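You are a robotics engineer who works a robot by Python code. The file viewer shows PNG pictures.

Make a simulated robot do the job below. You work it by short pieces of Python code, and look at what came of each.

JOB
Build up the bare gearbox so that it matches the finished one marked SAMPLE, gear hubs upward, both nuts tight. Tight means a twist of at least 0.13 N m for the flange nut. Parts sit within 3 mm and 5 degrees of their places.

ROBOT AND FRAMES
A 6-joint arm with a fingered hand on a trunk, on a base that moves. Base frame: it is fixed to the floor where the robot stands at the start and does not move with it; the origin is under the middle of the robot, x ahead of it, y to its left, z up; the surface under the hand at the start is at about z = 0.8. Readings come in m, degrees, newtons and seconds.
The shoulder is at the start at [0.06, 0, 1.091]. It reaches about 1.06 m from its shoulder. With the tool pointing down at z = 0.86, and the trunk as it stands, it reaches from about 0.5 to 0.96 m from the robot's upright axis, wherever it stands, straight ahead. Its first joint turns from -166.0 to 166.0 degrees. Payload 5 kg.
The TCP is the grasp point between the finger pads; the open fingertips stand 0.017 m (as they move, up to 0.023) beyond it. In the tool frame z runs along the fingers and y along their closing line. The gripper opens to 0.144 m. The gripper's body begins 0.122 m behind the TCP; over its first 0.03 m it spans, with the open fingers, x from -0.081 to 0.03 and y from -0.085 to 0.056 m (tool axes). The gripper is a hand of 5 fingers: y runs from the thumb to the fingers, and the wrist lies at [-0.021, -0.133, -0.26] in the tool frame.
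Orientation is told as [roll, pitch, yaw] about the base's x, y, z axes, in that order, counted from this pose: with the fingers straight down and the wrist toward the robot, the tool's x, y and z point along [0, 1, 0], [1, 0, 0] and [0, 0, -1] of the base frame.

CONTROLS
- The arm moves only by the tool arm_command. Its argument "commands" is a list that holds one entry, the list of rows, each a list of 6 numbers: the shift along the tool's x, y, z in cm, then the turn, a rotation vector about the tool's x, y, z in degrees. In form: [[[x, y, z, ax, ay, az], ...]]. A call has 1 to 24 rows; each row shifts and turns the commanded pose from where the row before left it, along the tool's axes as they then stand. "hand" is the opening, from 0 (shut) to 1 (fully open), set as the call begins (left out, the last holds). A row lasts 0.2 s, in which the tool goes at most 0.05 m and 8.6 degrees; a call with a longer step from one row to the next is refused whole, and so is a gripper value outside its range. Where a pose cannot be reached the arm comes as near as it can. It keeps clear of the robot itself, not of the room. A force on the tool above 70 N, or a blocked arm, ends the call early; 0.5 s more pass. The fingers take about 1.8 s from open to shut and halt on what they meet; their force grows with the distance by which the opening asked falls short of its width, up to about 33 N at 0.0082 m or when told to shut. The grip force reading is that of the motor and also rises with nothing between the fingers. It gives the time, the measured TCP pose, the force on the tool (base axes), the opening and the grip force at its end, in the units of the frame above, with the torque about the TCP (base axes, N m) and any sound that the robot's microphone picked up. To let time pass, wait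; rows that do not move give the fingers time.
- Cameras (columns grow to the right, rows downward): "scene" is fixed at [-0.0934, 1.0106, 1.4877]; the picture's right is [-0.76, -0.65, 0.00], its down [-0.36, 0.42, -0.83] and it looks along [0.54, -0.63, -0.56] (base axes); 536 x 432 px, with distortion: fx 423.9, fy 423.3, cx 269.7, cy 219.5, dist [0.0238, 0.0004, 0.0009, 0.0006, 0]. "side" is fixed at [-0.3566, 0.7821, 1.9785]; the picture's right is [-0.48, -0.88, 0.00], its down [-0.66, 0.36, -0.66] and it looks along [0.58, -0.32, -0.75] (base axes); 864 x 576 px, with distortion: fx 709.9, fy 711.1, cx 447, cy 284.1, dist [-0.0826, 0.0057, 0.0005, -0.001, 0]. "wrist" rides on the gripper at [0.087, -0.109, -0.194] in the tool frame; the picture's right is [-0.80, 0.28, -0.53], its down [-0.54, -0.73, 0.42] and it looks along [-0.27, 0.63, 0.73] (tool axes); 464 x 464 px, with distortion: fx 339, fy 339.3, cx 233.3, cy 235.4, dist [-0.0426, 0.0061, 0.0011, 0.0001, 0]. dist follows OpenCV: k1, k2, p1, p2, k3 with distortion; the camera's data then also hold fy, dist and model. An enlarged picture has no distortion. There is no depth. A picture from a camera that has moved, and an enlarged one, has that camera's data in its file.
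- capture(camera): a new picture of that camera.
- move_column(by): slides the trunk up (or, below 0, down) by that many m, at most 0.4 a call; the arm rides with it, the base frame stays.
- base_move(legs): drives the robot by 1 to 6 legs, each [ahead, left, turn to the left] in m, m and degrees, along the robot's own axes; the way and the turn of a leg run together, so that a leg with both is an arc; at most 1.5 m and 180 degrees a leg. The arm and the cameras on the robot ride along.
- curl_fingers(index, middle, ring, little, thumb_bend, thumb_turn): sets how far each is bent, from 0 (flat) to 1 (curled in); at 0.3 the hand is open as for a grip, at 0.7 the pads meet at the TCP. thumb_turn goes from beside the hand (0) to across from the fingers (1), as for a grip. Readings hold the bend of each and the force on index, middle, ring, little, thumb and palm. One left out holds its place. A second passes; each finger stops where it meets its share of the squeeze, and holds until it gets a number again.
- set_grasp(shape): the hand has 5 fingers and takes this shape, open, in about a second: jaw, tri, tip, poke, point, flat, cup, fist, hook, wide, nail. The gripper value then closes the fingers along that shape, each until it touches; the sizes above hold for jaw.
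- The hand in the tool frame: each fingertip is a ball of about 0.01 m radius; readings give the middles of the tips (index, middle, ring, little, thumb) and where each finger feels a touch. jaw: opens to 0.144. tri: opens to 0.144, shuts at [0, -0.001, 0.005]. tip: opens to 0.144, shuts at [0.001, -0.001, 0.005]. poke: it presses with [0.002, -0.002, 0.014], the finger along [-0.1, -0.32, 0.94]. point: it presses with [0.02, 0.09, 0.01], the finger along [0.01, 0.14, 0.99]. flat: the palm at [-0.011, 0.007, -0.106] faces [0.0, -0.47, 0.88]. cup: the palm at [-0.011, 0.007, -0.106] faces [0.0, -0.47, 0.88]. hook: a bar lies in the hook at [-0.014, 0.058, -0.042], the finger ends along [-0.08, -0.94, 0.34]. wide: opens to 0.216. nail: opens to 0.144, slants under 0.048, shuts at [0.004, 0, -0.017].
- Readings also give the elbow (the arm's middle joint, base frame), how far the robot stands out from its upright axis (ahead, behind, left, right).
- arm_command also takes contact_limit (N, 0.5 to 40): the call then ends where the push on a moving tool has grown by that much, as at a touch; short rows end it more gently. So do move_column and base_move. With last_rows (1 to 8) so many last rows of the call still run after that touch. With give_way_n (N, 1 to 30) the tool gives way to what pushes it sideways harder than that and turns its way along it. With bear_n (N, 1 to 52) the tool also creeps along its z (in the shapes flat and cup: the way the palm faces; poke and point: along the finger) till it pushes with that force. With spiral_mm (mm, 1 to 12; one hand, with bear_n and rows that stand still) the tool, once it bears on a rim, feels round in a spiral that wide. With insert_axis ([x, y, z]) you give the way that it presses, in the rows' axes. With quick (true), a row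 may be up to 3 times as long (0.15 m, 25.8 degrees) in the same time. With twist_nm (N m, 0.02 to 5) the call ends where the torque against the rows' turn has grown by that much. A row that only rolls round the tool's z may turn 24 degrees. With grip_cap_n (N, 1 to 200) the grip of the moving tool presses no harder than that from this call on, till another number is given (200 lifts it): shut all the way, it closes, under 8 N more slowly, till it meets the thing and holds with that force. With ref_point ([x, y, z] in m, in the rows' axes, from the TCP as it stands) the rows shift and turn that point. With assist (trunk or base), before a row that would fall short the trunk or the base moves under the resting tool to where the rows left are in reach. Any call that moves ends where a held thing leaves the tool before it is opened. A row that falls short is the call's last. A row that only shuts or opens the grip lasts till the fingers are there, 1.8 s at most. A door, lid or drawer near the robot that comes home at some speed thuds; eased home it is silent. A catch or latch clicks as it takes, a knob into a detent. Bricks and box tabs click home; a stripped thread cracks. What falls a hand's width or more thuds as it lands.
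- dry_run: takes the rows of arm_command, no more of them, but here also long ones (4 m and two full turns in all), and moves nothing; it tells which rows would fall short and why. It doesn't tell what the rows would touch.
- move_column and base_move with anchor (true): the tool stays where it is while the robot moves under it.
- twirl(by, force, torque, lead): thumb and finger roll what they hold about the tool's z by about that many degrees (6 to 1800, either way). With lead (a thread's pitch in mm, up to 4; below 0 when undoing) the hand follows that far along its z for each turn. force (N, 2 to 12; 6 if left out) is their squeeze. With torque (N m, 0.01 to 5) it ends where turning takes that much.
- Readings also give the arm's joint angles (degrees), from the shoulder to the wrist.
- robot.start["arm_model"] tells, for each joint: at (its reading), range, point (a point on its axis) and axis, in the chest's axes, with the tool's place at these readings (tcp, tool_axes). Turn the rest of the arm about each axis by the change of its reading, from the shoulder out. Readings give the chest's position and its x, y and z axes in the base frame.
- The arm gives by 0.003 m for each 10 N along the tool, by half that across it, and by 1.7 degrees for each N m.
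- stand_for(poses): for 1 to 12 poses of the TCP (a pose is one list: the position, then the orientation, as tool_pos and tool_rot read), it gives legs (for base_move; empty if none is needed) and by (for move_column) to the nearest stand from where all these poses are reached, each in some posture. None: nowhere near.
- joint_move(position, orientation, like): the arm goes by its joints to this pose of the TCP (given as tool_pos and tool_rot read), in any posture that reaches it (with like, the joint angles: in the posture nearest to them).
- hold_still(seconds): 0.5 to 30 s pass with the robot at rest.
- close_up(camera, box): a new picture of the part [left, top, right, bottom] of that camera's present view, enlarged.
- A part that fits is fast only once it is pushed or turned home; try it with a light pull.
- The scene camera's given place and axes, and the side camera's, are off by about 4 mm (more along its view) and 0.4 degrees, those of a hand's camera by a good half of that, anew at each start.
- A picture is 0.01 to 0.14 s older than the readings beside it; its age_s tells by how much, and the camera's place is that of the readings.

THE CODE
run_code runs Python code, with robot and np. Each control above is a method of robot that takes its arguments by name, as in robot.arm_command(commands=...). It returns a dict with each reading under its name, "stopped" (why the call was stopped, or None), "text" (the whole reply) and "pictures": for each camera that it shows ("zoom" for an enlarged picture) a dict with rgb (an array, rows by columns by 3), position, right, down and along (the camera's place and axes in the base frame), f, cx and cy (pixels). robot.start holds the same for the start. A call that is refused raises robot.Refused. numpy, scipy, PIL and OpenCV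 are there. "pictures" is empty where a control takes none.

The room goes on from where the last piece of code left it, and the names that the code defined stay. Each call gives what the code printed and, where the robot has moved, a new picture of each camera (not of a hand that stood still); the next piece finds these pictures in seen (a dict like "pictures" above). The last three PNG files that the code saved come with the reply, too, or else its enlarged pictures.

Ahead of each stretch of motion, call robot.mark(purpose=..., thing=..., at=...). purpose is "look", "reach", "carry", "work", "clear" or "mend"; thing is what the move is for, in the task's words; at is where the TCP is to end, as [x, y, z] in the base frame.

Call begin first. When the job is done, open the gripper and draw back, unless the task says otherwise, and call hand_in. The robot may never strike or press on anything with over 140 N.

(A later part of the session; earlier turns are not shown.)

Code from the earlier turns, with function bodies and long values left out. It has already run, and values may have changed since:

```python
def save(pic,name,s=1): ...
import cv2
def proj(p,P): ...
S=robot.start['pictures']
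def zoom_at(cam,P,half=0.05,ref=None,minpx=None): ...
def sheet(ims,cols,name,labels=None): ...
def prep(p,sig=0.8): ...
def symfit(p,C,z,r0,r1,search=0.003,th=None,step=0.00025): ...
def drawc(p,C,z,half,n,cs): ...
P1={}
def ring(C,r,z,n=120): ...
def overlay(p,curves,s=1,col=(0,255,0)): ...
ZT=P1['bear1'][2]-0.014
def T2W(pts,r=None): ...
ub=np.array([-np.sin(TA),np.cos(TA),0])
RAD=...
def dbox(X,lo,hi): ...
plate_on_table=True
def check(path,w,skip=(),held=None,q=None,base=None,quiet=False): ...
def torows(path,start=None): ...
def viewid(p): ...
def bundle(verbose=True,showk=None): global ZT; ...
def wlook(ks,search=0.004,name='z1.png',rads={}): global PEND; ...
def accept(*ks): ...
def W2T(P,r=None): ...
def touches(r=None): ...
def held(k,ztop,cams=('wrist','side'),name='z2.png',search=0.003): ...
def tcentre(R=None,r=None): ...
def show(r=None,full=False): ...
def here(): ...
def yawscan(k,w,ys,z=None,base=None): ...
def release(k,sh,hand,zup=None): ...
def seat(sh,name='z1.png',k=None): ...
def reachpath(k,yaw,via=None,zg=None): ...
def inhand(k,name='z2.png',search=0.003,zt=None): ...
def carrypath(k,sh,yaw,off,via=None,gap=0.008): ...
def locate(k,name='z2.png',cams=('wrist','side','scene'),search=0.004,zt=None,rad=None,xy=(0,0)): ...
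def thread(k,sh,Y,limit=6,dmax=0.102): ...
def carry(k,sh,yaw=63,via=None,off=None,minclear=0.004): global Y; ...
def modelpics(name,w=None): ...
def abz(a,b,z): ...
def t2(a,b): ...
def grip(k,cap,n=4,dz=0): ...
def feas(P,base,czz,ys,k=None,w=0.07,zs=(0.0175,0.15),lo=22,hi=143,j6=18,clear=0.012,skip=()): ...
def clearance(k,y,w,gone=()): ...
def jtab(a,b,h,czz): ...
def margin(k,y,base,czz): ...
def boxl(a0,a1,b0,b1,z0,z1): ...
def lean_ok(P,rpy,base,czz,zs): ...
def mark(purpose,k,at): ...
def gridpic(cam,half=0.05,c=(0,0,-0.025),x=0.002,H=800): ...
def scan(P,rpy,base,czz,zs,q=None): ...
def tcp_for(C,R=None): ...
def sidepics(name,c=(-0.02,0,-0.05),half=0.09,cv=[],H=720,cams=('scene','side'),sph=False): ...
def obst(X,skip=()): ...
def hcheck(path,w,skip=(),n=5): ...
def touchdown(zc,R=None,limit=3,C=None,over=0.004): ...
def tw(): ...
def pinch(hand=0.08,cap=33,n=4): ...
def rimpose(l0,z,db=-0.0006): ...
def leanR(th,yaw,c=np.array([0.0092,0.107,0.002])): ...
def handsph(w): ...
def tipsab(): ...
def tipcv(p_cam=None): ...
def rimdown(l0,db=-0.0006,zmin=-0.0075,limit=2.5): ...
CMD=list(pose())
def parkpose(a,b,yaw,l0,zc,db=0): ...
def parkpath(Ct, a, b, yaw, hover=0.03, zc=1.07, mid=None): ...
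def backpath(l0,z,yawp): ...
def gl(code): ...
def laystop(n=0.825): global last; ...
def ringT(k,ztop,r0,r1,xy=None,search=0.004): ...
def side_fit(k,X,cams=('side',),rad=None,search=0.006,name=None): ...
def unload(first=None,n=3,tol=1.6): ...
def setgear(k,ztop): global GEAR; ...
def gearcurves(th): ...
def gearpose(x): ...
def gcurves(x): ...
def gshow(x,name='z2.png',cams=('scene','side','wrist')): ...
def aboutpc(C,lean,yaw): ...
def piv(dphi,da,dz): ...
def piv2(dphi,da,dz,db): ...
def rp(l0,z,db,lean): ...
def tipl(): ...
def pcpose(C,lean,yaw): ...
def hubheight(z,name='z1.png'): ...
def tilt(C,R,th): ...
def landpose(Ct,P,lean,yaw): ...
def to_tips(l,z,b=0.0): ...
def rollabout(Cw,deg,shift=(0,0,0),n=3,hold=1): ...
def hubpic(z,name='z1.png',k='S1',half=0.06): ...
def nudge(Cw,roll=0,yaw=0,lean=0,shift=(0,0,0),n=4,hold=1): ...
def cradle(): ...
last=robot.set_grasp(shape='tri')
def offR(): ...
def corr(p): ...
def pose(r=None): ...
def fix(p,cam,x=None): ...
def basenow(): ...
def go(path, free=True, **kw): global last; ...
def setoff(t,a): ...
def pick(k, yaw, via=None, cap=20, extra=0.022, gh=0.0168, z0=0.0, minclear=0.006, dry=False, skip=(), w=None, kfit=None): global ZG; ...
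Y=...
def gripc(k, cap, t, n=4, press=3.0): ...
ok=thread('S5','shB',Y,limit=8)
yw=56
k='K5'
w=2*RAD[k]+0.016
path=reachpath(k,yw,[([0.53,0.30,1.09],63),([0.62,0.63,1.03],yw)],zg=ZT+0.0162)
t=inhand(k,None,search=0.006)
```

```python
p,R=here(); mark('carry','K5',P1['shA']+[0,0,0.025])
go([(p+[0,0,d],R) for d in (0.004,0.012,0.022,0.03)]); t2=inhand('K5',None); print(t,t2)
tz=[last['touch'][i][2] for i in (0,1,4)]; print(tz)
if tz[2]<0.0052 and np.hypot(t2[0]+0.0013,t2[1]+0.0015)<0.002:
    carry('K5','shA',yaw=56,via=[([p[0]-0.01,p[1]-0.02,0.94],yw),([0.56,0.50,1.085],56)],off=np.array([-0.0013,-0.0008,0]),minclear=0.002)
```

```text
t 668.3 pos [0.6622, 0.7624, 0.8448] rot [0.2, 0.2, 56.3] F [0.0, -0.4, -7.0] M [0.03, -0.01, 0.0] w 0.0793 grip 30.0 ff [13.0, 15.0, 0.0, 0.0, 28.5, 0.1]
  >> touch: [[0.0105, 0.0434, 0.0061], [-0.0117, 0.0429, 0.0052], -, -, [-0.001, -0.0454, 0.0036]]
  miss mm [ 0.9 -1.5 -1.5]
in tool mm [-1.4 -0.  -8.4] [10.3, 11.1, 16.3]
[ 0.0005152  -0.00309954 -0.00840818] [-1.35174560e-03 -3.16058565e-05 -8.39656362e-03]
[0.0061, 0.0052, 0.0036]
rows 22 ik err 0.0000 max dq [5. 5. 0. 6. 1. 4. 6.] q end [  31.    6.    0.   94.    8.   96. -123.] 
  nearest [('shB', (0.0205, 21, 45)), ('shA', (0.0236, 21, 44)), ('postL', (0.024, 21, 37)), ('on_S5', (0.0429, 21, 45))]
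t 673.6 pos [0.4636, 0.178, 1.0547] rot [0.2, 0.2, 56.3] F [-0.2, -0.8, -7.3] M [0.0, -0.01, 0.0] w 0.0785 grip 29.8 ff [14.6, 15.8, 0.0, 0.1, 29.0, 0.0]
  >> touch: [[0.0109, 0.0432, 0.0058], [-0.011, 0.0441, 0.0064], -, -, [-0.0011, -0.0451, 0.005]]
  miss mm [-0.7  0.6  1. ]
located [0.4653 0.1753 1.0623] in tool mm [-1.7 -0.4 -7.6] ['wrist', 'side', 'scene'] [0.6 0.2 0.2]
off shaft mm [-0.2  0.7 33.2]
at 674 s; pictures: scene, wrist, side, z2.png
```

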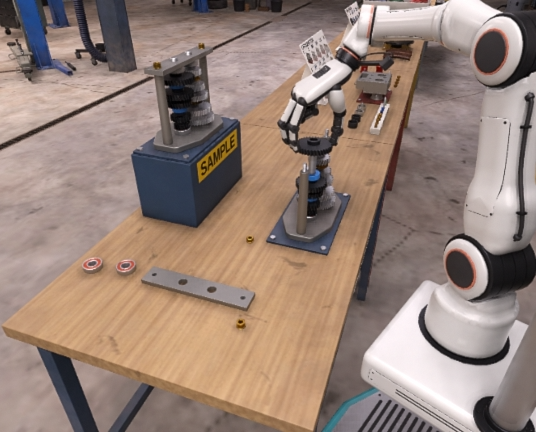

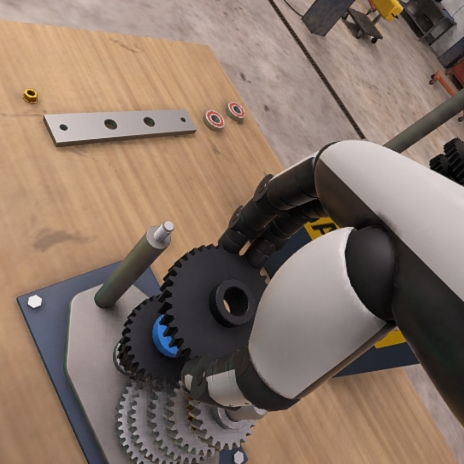

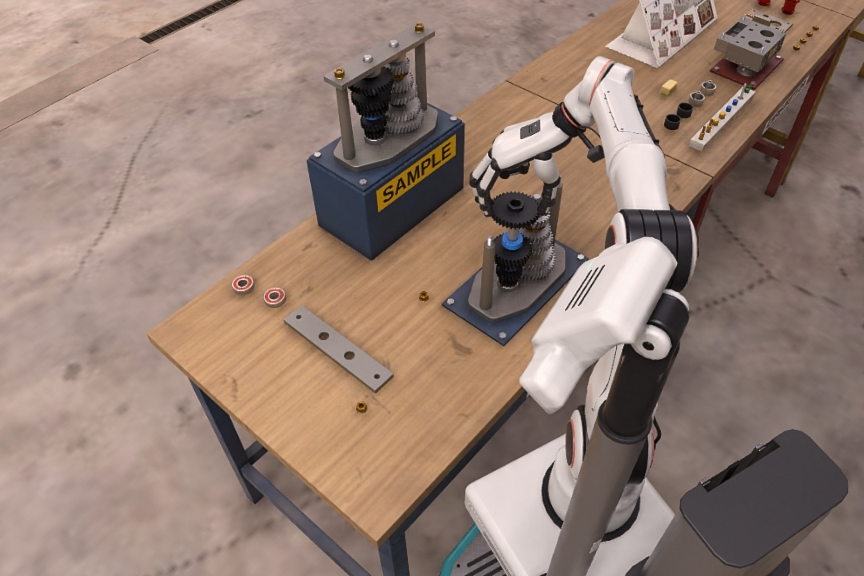

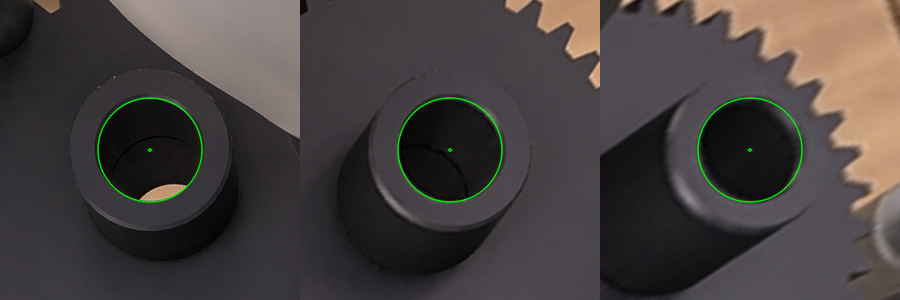

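```python
ok=thread('K5','shA',Y,limit=8); print(ok)
if ok or last['tool_pos'][2]<0.99:
    release('K5','shA',0.66,zup=1.06); seat('shA'); print(P1['bear1'],P1['bear2'])
    for k in ('bear1','bear2'):
      for yw in (30,45,60,70):
        via=[([0.53,0.32,1.09],56),([0.66,0.55,1.02],yw)]
        print(k,yw); pick(k,yw,via=via,extra=0.018,dry=True)
```

```text
rows 7 ik err 0.0000 max dq [0. 1. 0. 2. 1. 2. 1.] q end [  31.    8.    0.  101.   14.   87. -125.] 
  nearest [('on_S5', (0.0219, 6, 10)), ('shB', (0.0244, 6, 17)), ('postL', (0.0271, 6, 1)), ('on_brass1', (0.0282, 6, 10))]
t 676.8 pos [0.4626, 0.1759, 0.9867] rot [0.3, 0.1, 56.3] F [-1.9, -0.3, -6.0] M [-0.03, -0.01, -0.02] w 0.0785 grip 29.9 ff [14.3, 15.8, 0.1, 0.1, 29.5, 0.0]
  >> touch: [[0.0114, 0.0425, 0.0068], [-0.0112, 0.0443, 0.0062], -, -, [-0.0011, -0.045, 0.0045]]
  miss mm [-1.6 -1.1  0.9]
left to slide mm 1.9
True
t 679.5 pos [0.4643, 0.1767, 1.0606] rot [0.1, 0.2, 56.3] F [0.4, 0.5, -0.1] M [0.03, 0.03, -0.01] w 0.097 grip 0.0 ff [0.0, 0.0, 0.0, 0.0, 0.0, 0.0]
  tips [[0.012, 0.0567, 0.0053], [-0.0116, 0.0583, 0.0069], [-0.0002, -0.0586, 0.0042]]
  miss mm [ 0.1 -0.3  0.6]
[0.76169502 0.67541372 0.81409981] [0.69267793 0.62679282 0.81411664]
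bear1 30
rows 21 ik err 0.0000 max dq [ 5.  7.  0.  9.  4.  6. 10.] q end [-23.  58.   0.  48.  -4.  43. -22.] 
  nearest [('bear2', (0.0078, 20, 10)), ('shA', (0.0196, 1, 10)), ('postL', (0.0381, 0, 0)), ('shB', (0.0501, 0, 10))]
bear1 45
rows 21 ik err 0.0000 max dq [ 5.  8.  0. 10.  3.  5.  6.] q end [-21.  63.   0.  40.   7.  52. -49.] 
  nearest [('bear2', (0.0087, 20, 10)), ('shA', (0.0196, 1, 10)), ('postL', (0.0381, 0, 0)), ('shB', (0.0501, 0, 10))]
bear1 60
rows 21 ik err 0.0099 max dq [ 5. 14.  0. 21.  5.  9.  5.] q end [-19.  78.   0.  12.   6.  75. -69.] 
  nearest [('bear2', (0.014, 20, 11)), ('shA', (0.0196, 1, 10)), ('postL', (0.0381, 0, 0)), ('shB', (0.0501, 0, 10))]
bear1 70
rows 21 ik err 0.0272 max dq [ 5. 13.  0. 21.  4.  7.  5.] q end [-18.  74.   0.  19.  10.  76. -81.] 
  nearest [('bear2', (0.0191, 20, 11)), ('shA', (0.0196, 1, 10)), ('postL', (0.0381, 0, 0)), ('sample', (0.041, 12, 44))]
bear2 30
rows 19 ik err 0.0000 max dq [ 5.  4.  0.  3.  4.  7. 11.] q end [-22.  42.   0.  77.   5.  29. -25.] 
  nearest [('bear1', (0.0054, 18, 1)), ('plate', (0.0095, 18, 10)), ('shA', (0.0198, 1, 10)), ('postL', (0.0382, 0, 0))]
bear2 45
rows 19 ik err 0.0000 max dq [5. 4. 0. 4. 3. 5. 7.] q end [-19.  44.   0.  72.  20.  38. -57.] 
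  nearest [('bear1', (0.0067, 17, 5)), ('plate', (0.0127, 17, 10)), ('shA', (0.0198, 1, 10)), ('postL', (0.0382, 0, 0))]
bear2 60
rows 19 ik err 0.0000 max dq [5. 5. 0. 5. 3. 4. 6.] q end [-17.  49.   0.  65.  23.  51. -79.] 
  nearest [('bear1', (0.0068, 17, 5)), ('plate', (0.0188, 18, 11)), ('shA', (0.0198, 1, 10)), ('postL', (0.0382, 0, 0))]
bear2 70
rows 19 ik err 0.0000 max dq [5. 5. 0. 6. 3. 4. 6.] q end [-16.  53.   0.  57.  21.  62. -90.] 
  nearest [('bear1', (0.0103, 18, 5)), ('shA', (0.0198, 1, 10)), ('plate', (0.0248, 18, 11)), ('postL', (0.0382, 0, 0))]
at 679 s; pictures: scene, wrist, side, z1.png
```

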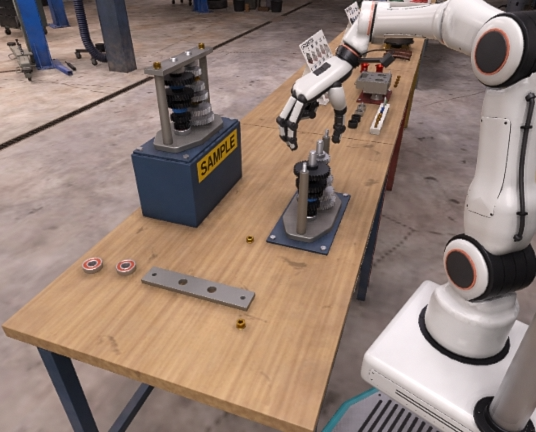

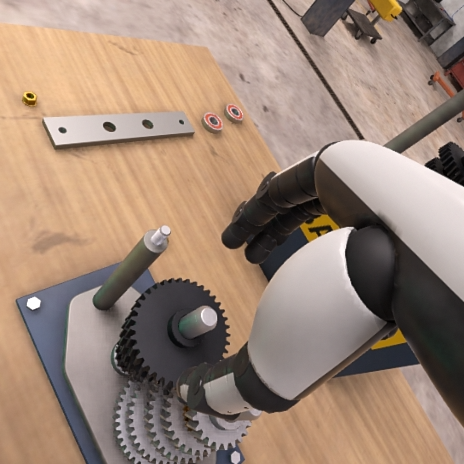

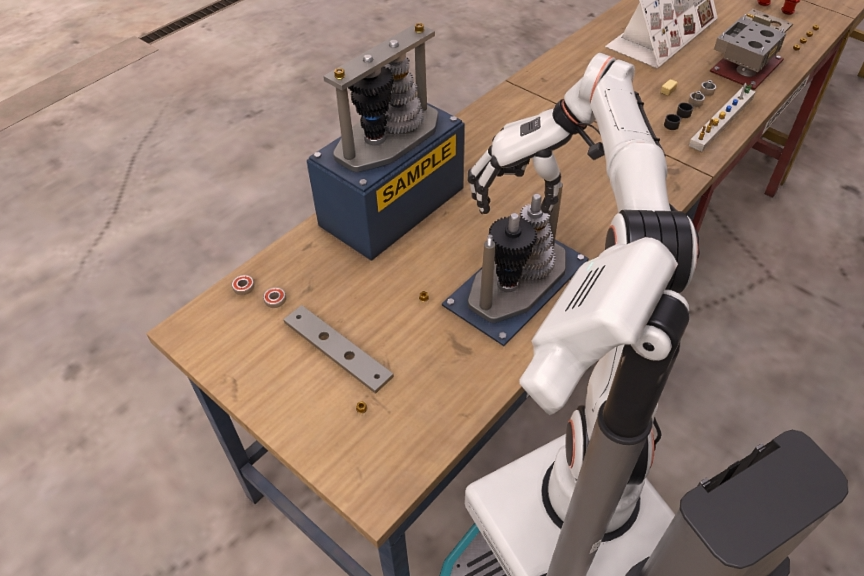

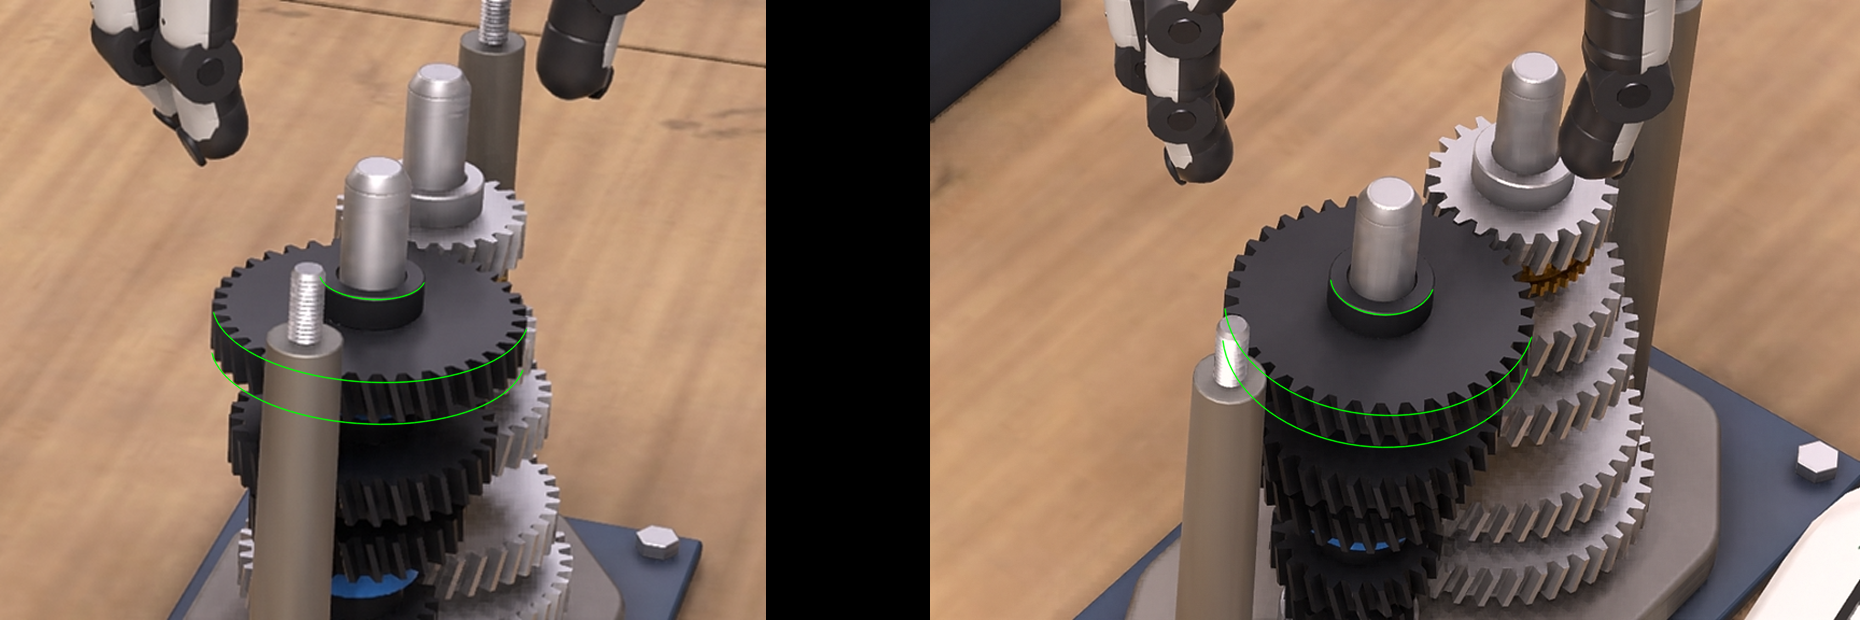

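```python
yw=73
ok=pick('bear2',yw,via=[([0.53,0.32,1.09],60),([0.66,0.55,1.02],yw)],cap=18,extra=0.016,gh=0.0165); print(ok)
if ok:
    p=here()[0]
    carry('bear2','shB',yaw=63,via=[([p[0],p[1],0.95],yw),([0.58,0.44,1.08],68)],off=np.array([-0.001,0,0]),minclear=0.0005)
```

```text
rows 19 ik err 0.0000 max dq [5. 5. 0. 6. 3. 4. 4.] q end [-16.  54.   0.  55.  20.  65. -93.] 
  nearest [('bear1', (0.0122, 17, 5)), ('shA', (0.0198, 1, 10)), ('plate', (0.0267, 18, 11)), ('postL', (0.0378, 0, 0))]
t 684.4 pos [0.6901, 0.6291, 0.8173] rot [-0.1, -0.2, 73.1] F [0.2, -0.8, 1.5] M [0.04, 0.02, 0.03] w 0.0636 grip 0.1 ff [0.7, 0.4, 0.0, 0.1, 0.0, 0.1]
  tips [[0.012, 0.0408, 0.0053], [-0.0113, 0.0419, 0.0057], [0.0004, -0.0422, 0.0039]]
  >> touch: [[0.0178, 0.0431, 0.0166], [-0.018, 0.0403, 0.0168], -, -, -]
  miss mm [ 0.2 -0.3  0.7]
in tool mm [-0.9 -0.3  3. ] [10.3, 14.1, 14.5, 19.3, 19.7, 23.5]
t 685.9 pos [0.6906, 0.6294, 0.8173] rot [0.0, -0.1, 73.0] F [-0.2, -0.2, 1.5] M [0.04, -0.01, -0.07] w 0.0395 grip 18.3 ff [8.9, 7.2, 0.0, 0.0, 15.5, 0.1]
  tips [[0.0134, 0.028, 0.0055], [-0.0125, 0.0283, 0.0052], [-0.0002, -0.0312, 0.0046]]
  >> mean force: [-0.27, -0.08, 1.53]
  >> touch: [[0.0103, 0.0222, 0.0067], [-0.0077, 0.0215, 0.0043], -, -, [-0.0011, -0.0234, 0.0037]]
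  miss mm [0.6 0.1 0.9]
True
rows 22 ik err 0.0000 max dq [4. 6. 0. 7. 3. 4. 4.] q end [  35.   19.    0.   77.    1.  109. -136.] 
  nearest [('shB', (0.0043, 21, 43)), ('bear1', (0.017, 0, 5)), ('shA', (0.0281, 21, 0)), ('plate', (0.0313, 0, 11))]
t 691.4 pos [0.4908, 0.106, 1.0542] rot [0.2, 0.1, 63.4] F [1.0, 0.4, -1.0] M [-0.01, 0.0, 0.0] w 0.0392 grip 18.2 ff [8.5, 7.8, 0.0, 0.1, 14.9, 0.1]
  >> touch: [[0.0108, 0.0202, 0.0049], [-0.0077, 0.0212, 0.0051], -, -, [-0.001, -0.0224, 0.0035]]
  miss mm [ 0.3 -0.3  0.1]
located [0.4898 0.1056 1.0511] in tool mm [1.6 0.5 3.1] ['wrist', 'side', 'scene'] [0.8 0.1 0.2]
off shaft mm [-1.8  1.3 22.1]
at 691 s; pictures: scene, wrist, side, z2.png
```

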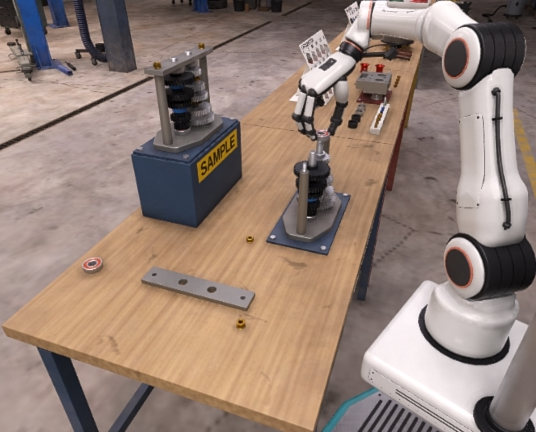

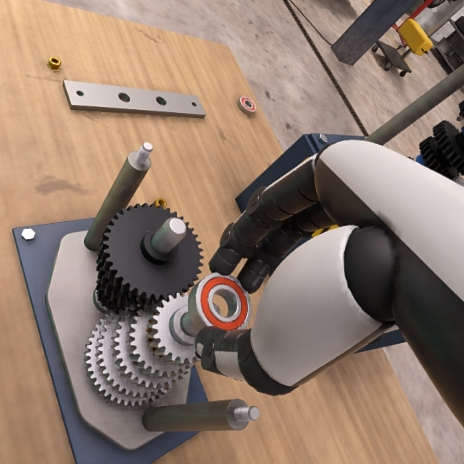

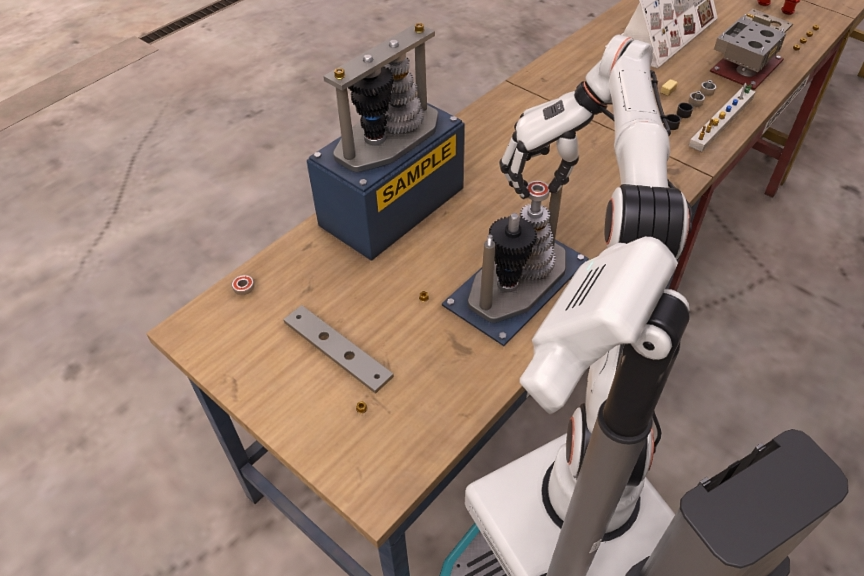

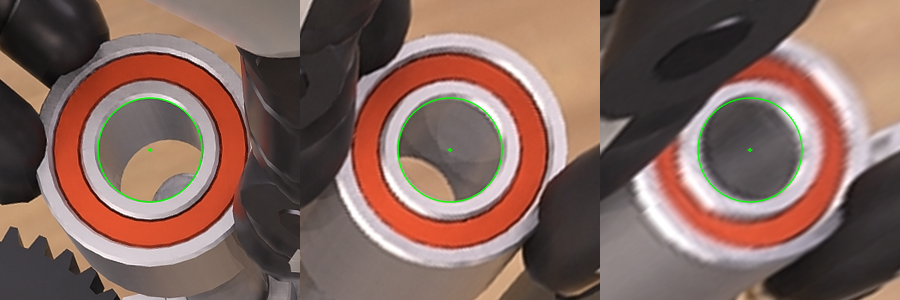

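```python
ok=thread('bear2','shB',Y,limit=8); print(ok)
if ok or last['tool_pos'][2]<1.014:
    release('bear2','shB',0.41,zup=1.06); seat('shB')
    yw=40
    ok=pick('bear1',yw,via=[([0.55,0.30,1.09],56),([0.70,0.58,1.0],yw)],cap=18,extra=0.018,gh=0.0165); print(ok)
    if ok:
        p=here()[0]
        carry('bear1','shA',yaw=56,via=[([p[0]-0.008,p[1]-0.005,0.93],yw),([0.60,0.48,1.08],48)],off=np.array([-0.0002,0,0]),minclear=0.0005)
```

```text
rows 6 ik err 0.0000 max dq [0. 0. 0. 2. 1. 2. 0.] q end [  35.   20.    0.   81.    4.  103. -136.] 
  nearest [('on_K5', (0.0105, 5, 0)), ('shA', (0.0213, 5, 1)), ('on_blue1', (0.0331, 5, 0)), ('postR', (0.0359, 5, 10))]
t 693.7 pos [0.4925, 0.1041, 1.0114] rot [0.2, 0.1, 63.4] F [-1.6, 0.9, -1.2] M [0.01, 0.02, -0.04] w 0.0392 grip 18.8 ff [9.0, 7.5, 0.1, 0.0, 15.1, 0.0]
  >> touch: [[0.0106, 0.0216, 0.0044], [-0.0077, 0.0228, 0.005], -, -, [-0.0009, -0.0232, 0.0045]]
  miss mm [ 0.1 -0.8  0.3]
left to slide mm 1.3
True
t 696.4 pos [0.4928, 0.1056, 1.0601] rot [0.1, 0.1, 63.4] F [-1.0, -1.1, -0.3] M [-0.01, -0.02, 0.0] w 0.0597 grip 0.0 ff [0.1, 0.1, 0.0, 0.0, 0.1, 0.0]
  tips [[0.0126, 0.0391, 0.0057], [-0.0128, 0.0401, 0.0043], [-0.0004, -0.041, 0.0041]]
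  miss mm [0.4 0.7 0.1]
rows 22 ik err 0.0000 max dq [5. 7. 0. 9. 2. 5. 7.] q end [-22.  61.   0.  43.   4.  49. -40.] 
  nearest [('shB', (0.0181, 1, 10)), ('shA', (0.0297, 0, 0)), ('sample', (0.0353, 9, 21)), ('on_bear2', (0.0373, 0, 10))]
t 701.9 pos [0.7614, 0.6762, 0.8186] rot [-0.2, -0.2, 40.2] F [0.4, -0.2, -0.3] M [0.0, 0.0, 0.0] w 0.0644 grip 0.1 ff [0.0, 0.1, 0.0, 0.0, 0.0, 0.0]
  tips [[0.0127, 0.0417, 0.0061], [-0.0135, 0.0428, 0.0056], [-0.0015, -0.0448, 0.0036]]
  miss mm [ 2.7 -2.1  2. ]
in tool mm [ 2.  -1.5  3.8] [10.3, 13.9, 14.5, 19.1, 19.7, 23.5]
t 703.4 pos [0.7579, 0.6781, 0.8178] rot [-0.1, -0.1, 40.2] F [0.6, 0.6, 1.3] M [0.03, -0.02, 0.01] w 0.0397 grip 18.1 ff [8.2, 9.2, 0.0, 0.0, 17.2, 0.0]
  tips [[0.0117, 0.0283, 0.0052], [-0.0128, 0.0278, 0.0047], [0.0004, -0.0302, 0.0036]]
  >> mean force: [-0.07, -0.25, 2.48]
  >> touch: [[0.0088, 0.0229, 0.0063], [-0.0081, 0.0222, 0.0051], -, -, [0.0015, -0.0237, 0.0043]]
  miss mm [ 1.  -0.8  2.1]
True
rows 22 ik err 0.0000 max dq [5. 7. 0. 8. 2. 5. 7.] q end [  31.    7.    0.   93.    8.   97. -123.] 
  nearest [('shA', (0.0054, 21, 43)), ('postL', (0.0382, 21, 0)), ('on_K5', (0.0399, 21, 43)), ('on_bear2', (0.041, 21, 45))]
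t 708.8 pos [0.4629, 0.1753, 1.0556] rot [-0.2, -0.2, 56.0] F [0.0, 0.0, -2.3] M [0.01, 0.03, 0.01] w 0.0391 grip 17.9 ff [7.9, 9.6, 0.0, 0.0, 15.7, 0.0]
  >> touch: [[0.0081, 0.0202, 0.0054], [-0.0095, 0.0224, 0.0047], -, -, [0.0015, -0.0236, 0.0036]]
  miss mm [-1.9 -0.9  0.6]
located [0.466  0.1744 1.0523] in tool mm [-1.9  1.9  3.3] ['wrist', 'side', 'scene'] [0.9 0.1 0.2]
off shaft mm [ 0.6 -0.3 23.2]
at 709 s; pictures: scene, wrist, side, z1.png, z2.png
```

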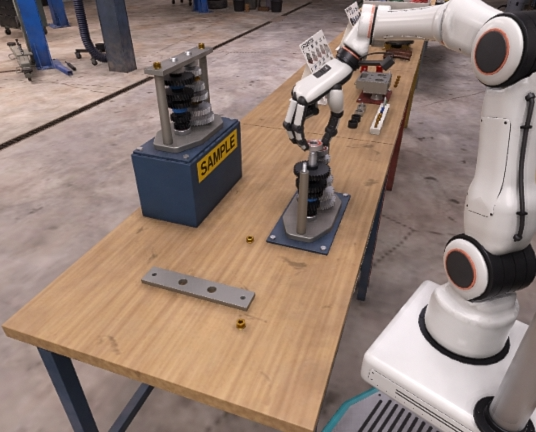

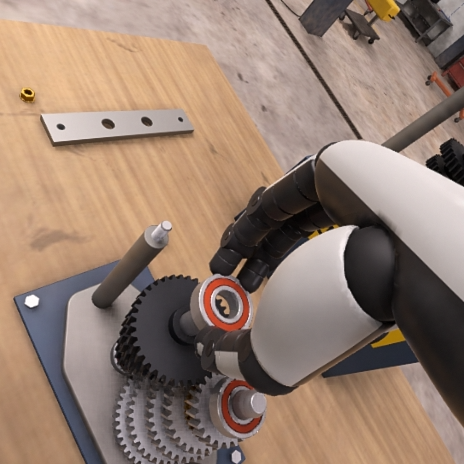

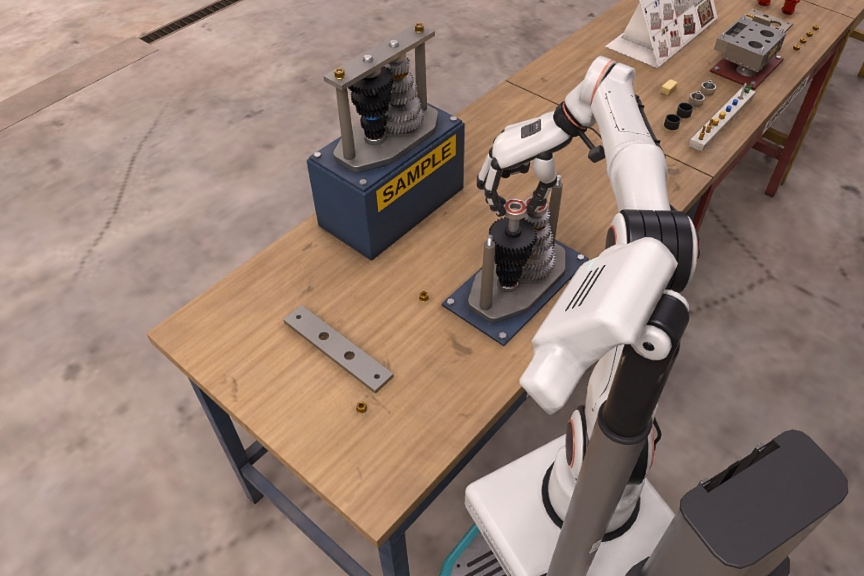

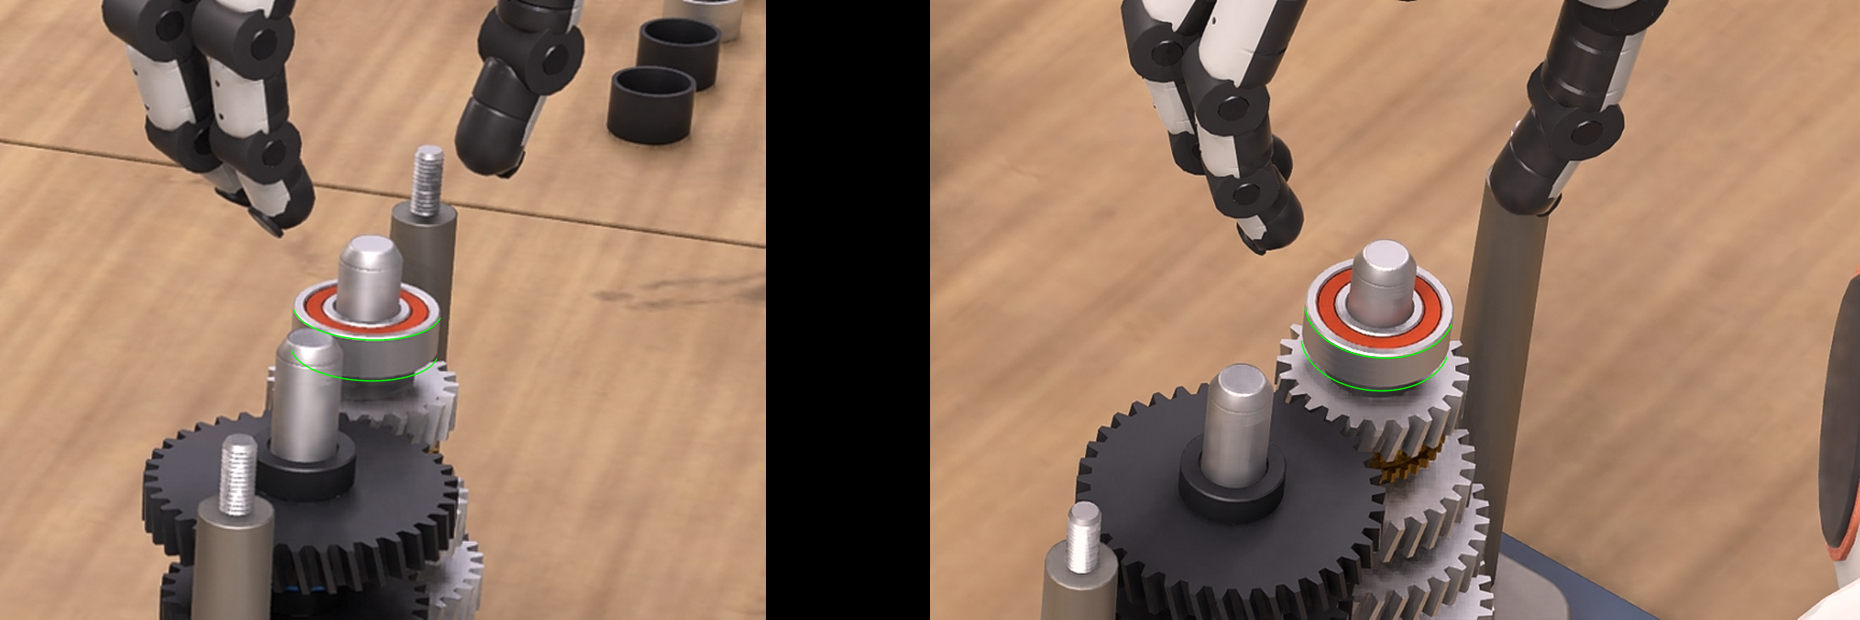

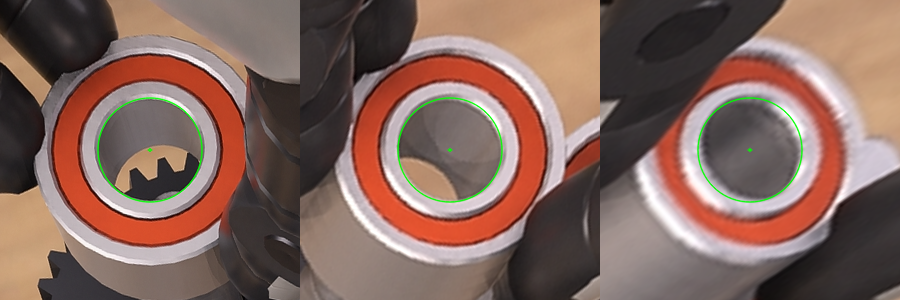

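```python
ok=thread('bear1','shA',Y,limit=8); print(ok)
if ok or last['tool_pos'][2]<1.014:
    release('bear1','shA',0.41,zup=1.06); seat('shA')
print({k:P1[k].round(4) for k in ('h1','h2','h3','h4','nut1','nut2','postL','postR','shA','shB')}, plate_on_table)
ims=[]
for cam in ('side','scene'):
    c=np.mean([P1[h] for h in ('h1','h4')],0)
    raw=zoom_at(cam,c,0.11); p=fix(raw,cam)
    ims.append(overlay(p,[ring(P1[h],r,P1[h][2]) for h,r in (('h1',0.006),('h2',0.011),('h3',0.011),('h4',0.006))],620/p['rgb'].shape[0]))
sheet(ims,2,'z2.png')
```

```text
rows 6 ik err 0.0000 max dq [0. 0. 0. 1. 1. 2. 0.] q end [  31.    7.    0.   99.   12.   90. -124.] 
  nearest [('postL', (0.0267, 5, 1)), ('on_S5', (0.0279, 5, 10)), ('on_bear2', (0.0285, 5, 10)), ('shB', (0.0402, 5, 17))]
t 711.2 pos [0.4641, 0.1764, 1.0119] rot [-0.2, -0.2, 56.0] F [0.3, -1.2, -1.0] M [-0.01, 0.01, 0.0] w 0.0372 grip 18.2 ff [6.6, 9.4, 0.0, 0.1, 16.0, 0.0]
  >> touch: [[0.0086, 0.0205, 0.0045], [-0.0091, 0.0209, 0.005], -, -, [-0.0002, -0.023, 0.0038]]
  miss mm [0.7 0.3 0.9]
left to slide mm 1.9
True
t 713.7 pos [0.4625, 0.1774, 1.0602] rot [-0.3, -0.2, 56.0] F [-0.4, 0.0, 0.5] M [0.04, 0.01, -0.03] w 0.0588 grip 0.1 ff [0.0, 0.1, 0.0, 0.0, 0.1, 0.1]
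  tips [[0.0124, 0.0387, 0.0057], [-0.0117, 0.0397, 0.0057], [0.0004, -0.0413, 0.0043]]
  miss mm [-0.9  1.3  0.2]
{'h1': array([0.6132, 0.6012, 0.8124]), 'h2': array([0.5405, 0.5743, 0.8124]), 'h3': array([0.4701, 0.5483, 0.8124]), 'h4': array([0.3974, 0.5215, 0.8124]), 'nut1': array([0.352 , 0.5765, 0.8123]), 'nut2': array([0.5395, 0.3418, 0.8123]), 'postL': array([0.4384, 0.2474, 1.0315]), 'postR': array([0.5186, 0.0314, 1.0315]), 'shA': array([0.4654, 0.1746, 1.0291]), 'shB': array([0.4915, 0.1043, 1.0291])} True
at 714 s; pictures: scene, wrist, side, z1.png, z2.png
```

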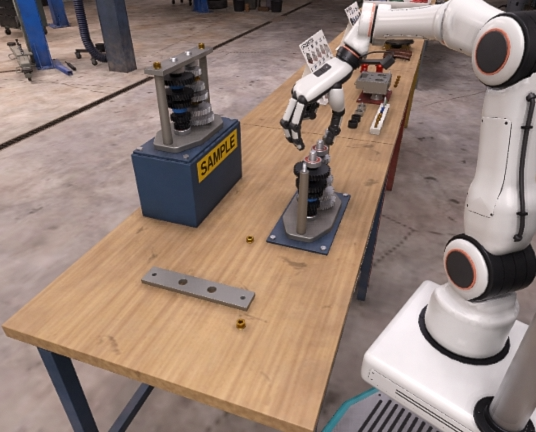

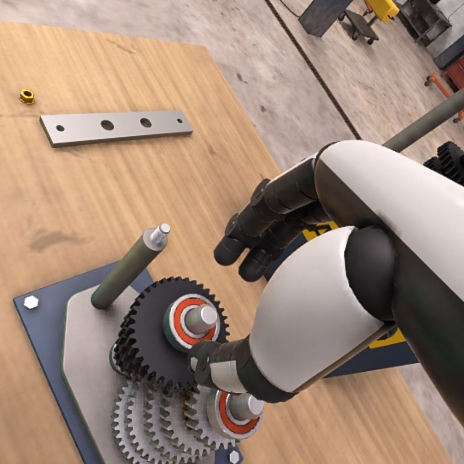

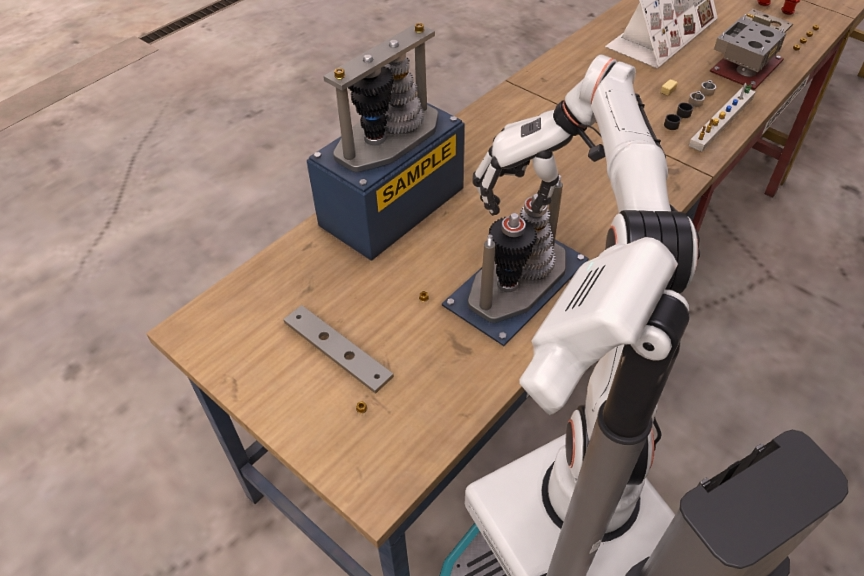

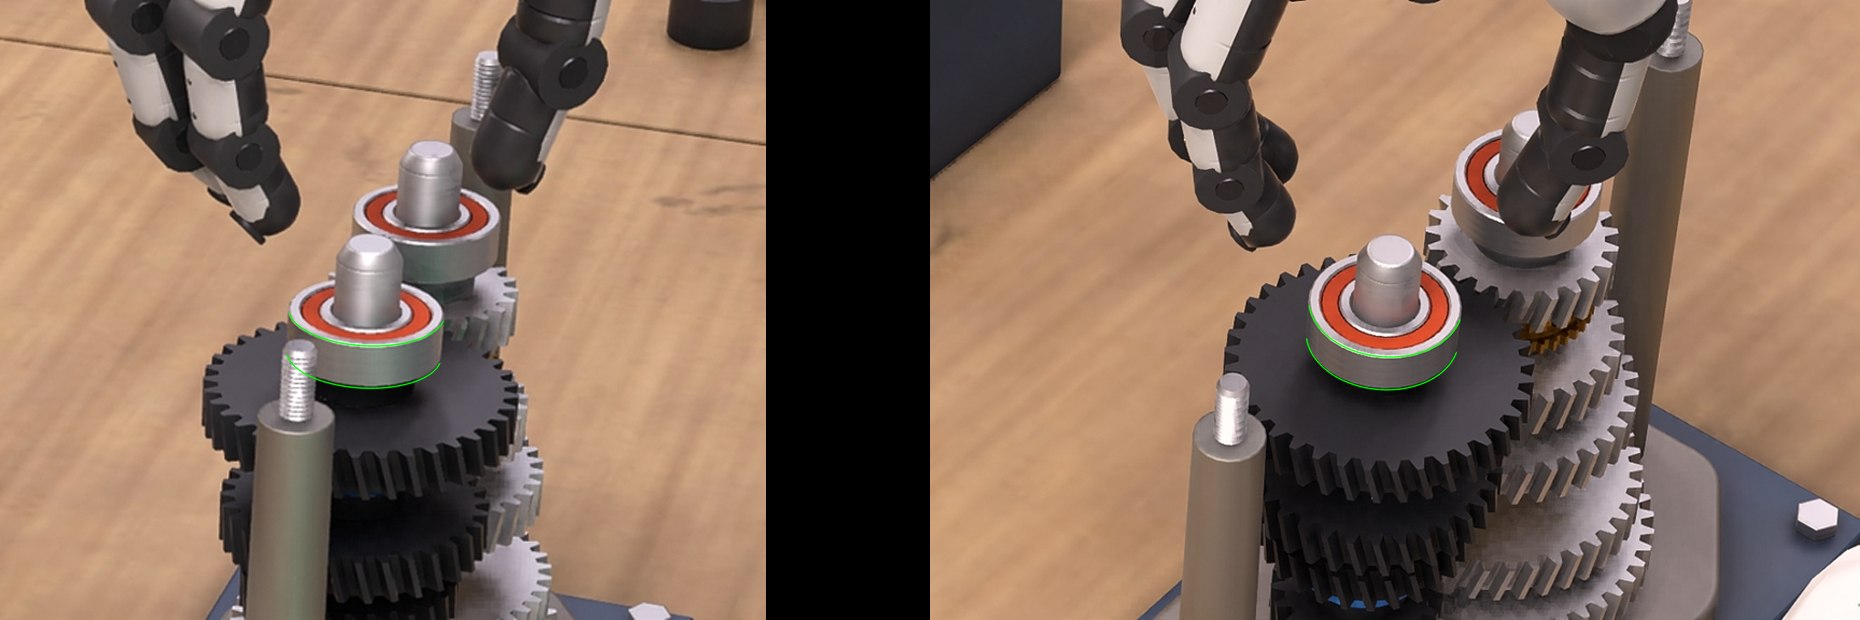

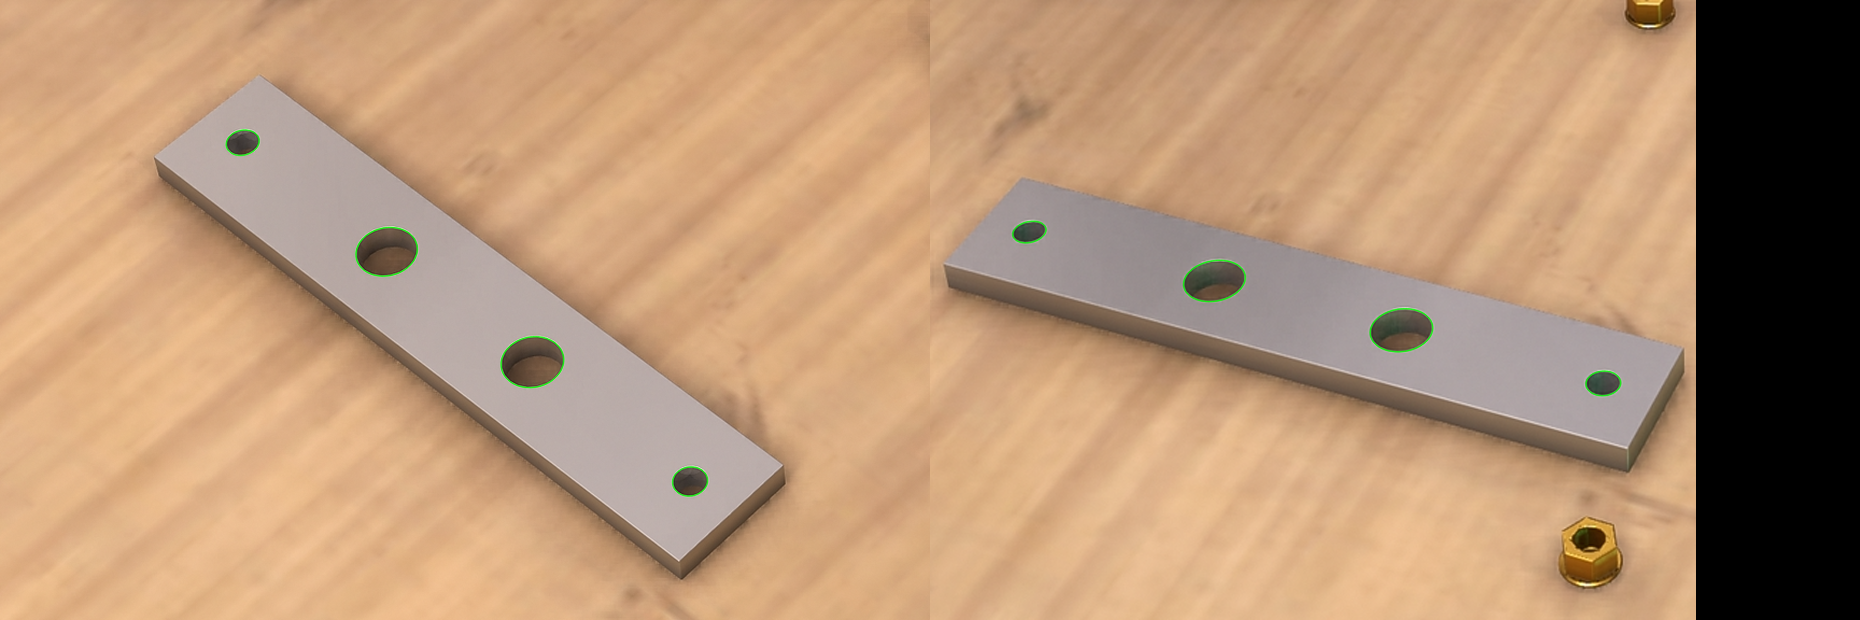

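```python
RAD['plate']=0.026
P1['plate']=np.mean([P1[h] for h in ('h1','h2','h3','h4')],0); d=P1['h1']-P1['h4']; apl=np.degrees(np.arctan2(d[1],d[0])); ywp=apl+90
path=reachpath('plate',ywp,[([0.48,0.32,1.085],75),([0.50,0.52,1.0],ywp-5)],zg=ZT+0.0168)
e,near,q=check(path,0.07,skip=('plate',)); assert near[0][1][0]>0.006 and e<1e-3
mark('reach','plate',path[-1][0]); go(path,hand=0.07/0.144)
def holes(hs,Xs,cams=('wrist','side','scene'),name='z2.png',search=0.004):
    out={}; ims=[]
    for h,X in zip(hs,Xs):
        r=0.011 if h in ('h2','h3') else 0.006
        for cam in cams:
            ref=fix(robot.capture(camera=cam)['pictures'][cam],cam) if cam=='wrist' else fix(S[cam],cam)
            u=proj(ref,X)[0]; H,W=ref['rgb'].shape[:2]
            if not (12<u[0]<W-12 and 12<u[1]<H-12): continue
            raw=zoom_at(cam,X,0.03,ref=ref); prep(raw); p=fix(raw,cam)
            c,s,pk=symfit(p,X,X[2],r-0.002,r+0.002,search=search,step=0.0002); out[h,cam]=(c,p)
            print(h,cam,((c-X)*1000).round(1)[:2],[float(x) for x in pk]); im=drawc(p,c,c[2],0.02,240,[(c,r),(c,0.0003)])
            cv2.putText(im,h+' '+cam,(4,16),cv2.FONT_HERSHEY_SIMPLEX,0.5,(255,0,255),1,cv2.LINE_AA); ims.append(im)
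    if name: sheet(ims,min(6,len(ims)),name)
    return out
o=holes(('h3','h4'),[P1['h3'],P1['h4']],cams=('wrist',))
```

```text
rows 17 ik err 0.0000 max dq [5. 4. 0. 2. 2. 4. 2.] q end [ -14.   35.    0.   88.   17.   80. -139.] 
  nearest [('shA', (0.0207, 1, 10)), ('postL', (0.0311, 3, 10)), ('on_bear1', (0.0385, 0, 10)), ('shB', (0.0521, 0, 10))]
t 717.3 pos [0.5031, 0.5633, 0.8175] rot [0.2, 0.2, 110.5] F [0.0, 1.0, 2.5] M [0.09, 0.02, 0.0] w 0.0694 grip 0.1 ff [0.0, 1.9, 0.0, 0.0, 0.0, 0.1]
  tips [[0.0119, 0.0454, 0.0054], [-0.0126, 0.0455, 0.005], [0.0003, -0.0465, 0.0034]]
  >> touch: [-, [-0.0174, 0.0428, 0.0172], -, -, -]
  miss mm [0.3 0.4 0.6]
h3 wrist [ 0.8 -1.4] [10.9]
h4 wrist [ 0.7 -1.1] [6.1]
at 717 s; pictures: scene, wrist, side, z2.png
```

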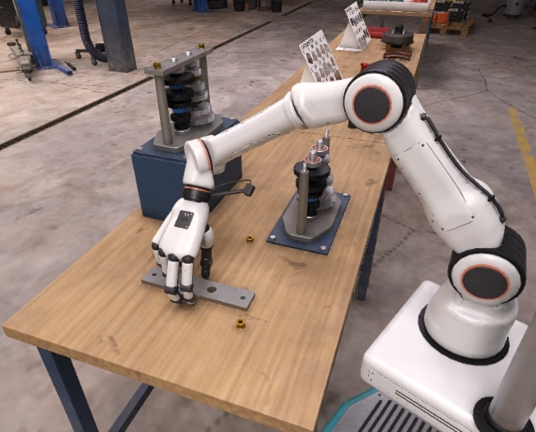

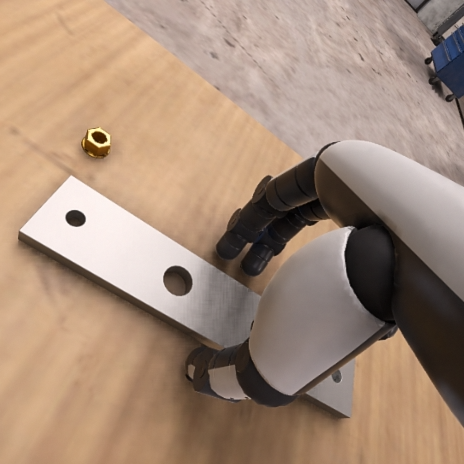

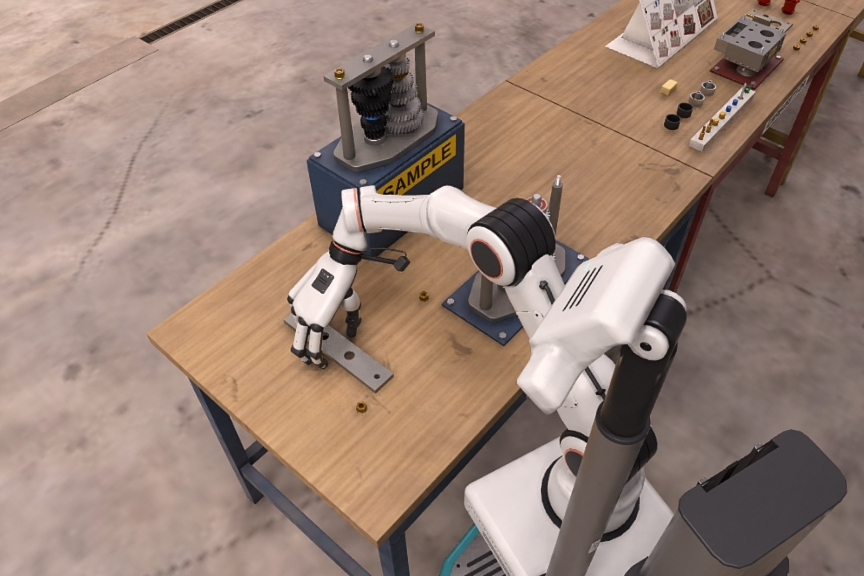

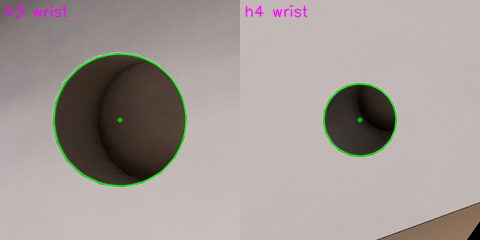

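```python
p,R=here(); e=p+np.array([0,0,-0.0018])-0.0012*ub
go([(e,R)]*5,free=False,hand=0.17,grip_cap_n=33); ZG=last['tool_pos'][2]
w0=fix(robot.capture(camera='wrist')['pictures']['wrist'],'wrist'); o0=holes(('h3','h4'),[P1['h3'],P1['h4']],cams=('wrist',),name=None); t0={h:W2T(o0[h,'wrist'][0]) for h in ('h3','h4')}; print({h:(t0[h]*1000).round(1) for h in t0})
mark('carry','plate',np.r_[0.5*(P1['shA']+P1['shB'])[:2],1.026])
p,R=here(); go([(p+[0,0,d],R) for d in (0.002,0.005,0.009,0.013,0.017,0.018,0.018,0.018)],free=False)
o1=holes(('h3','h4'),[T2W(t0[h])[0] for h in ('h3','h4')],cams=('wrist',),name=None,search=0.006); print({h:(W2T(o1[h,'wrist'][0])*1000).round(1) for h in t0})
q=fix(zoom_at('scene',P1['plate'],0.11),'scene'); save(q,'z1.png',2)
```

```text
t 718.8 pos [0.5031, 0.5641, 0.8171] rot [0.3, 0.2, 110.4] F [0.4, 0.7, 7.8] M [-0.03, 0.09, -0.01] w 0.0436 grip 33.6 ff [20.4, 14.7, 0.0, 0.0, 31.6, 0.0]
  tips [[0.0114, 0.0304, 0.0061], [-0.0136, 0.032, 0.0047], [0.0, -0.0353, 0.0047]]
  >> mean force: [0.12, 0.15, 7.05]
  >> touch: [[0.0129, 0.0261, 0.0079], [-0.0126, 0.025, 0.0048], -, -, [0.0, -0.0278, 0.0051]]
  miss mm [-0.3  2.2  1.8]
h3 wrist [ 1.  -0.2] [10.9]
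h4 wrist [0.9 0.6] [6.1]
{'h3': array([37.3, -1.6,  4.9]), 'h4': array([114.6,  -1.1,   5.3])}
t 721.3 pos [0.5028, 0.5623, 0.8322] rot [0.1, 0.2, 110.6] F [0.5, 0.0, -4.0] M [0.03, 0.02, 0.01] w 0.0424 grip 33.6 ff [15.3, 15.0, 0.0, 0.0, 28.7, 0.0]
  >> mean force: [0.01, -0.31, -3.92]
  >> touch: [[0.0128, 0.0233, 0.0058], [-0.0131, 0.0234, 0.005], -, -, [0.0011, -0.0276, 0.0063]]
  miss mm [-0.6  0.4 -1.1]
h3 wrist [-0.1 -2.4] [10.9]
h4 wrist [ 0.6 -3.2] [6.1]
{'h3': array([38.2, -3.8,  5. ]), 'h4': array([115.2,  -4.3,   5.4])}
at 721 s; pictures: scene, wrist, side, z1.png
```

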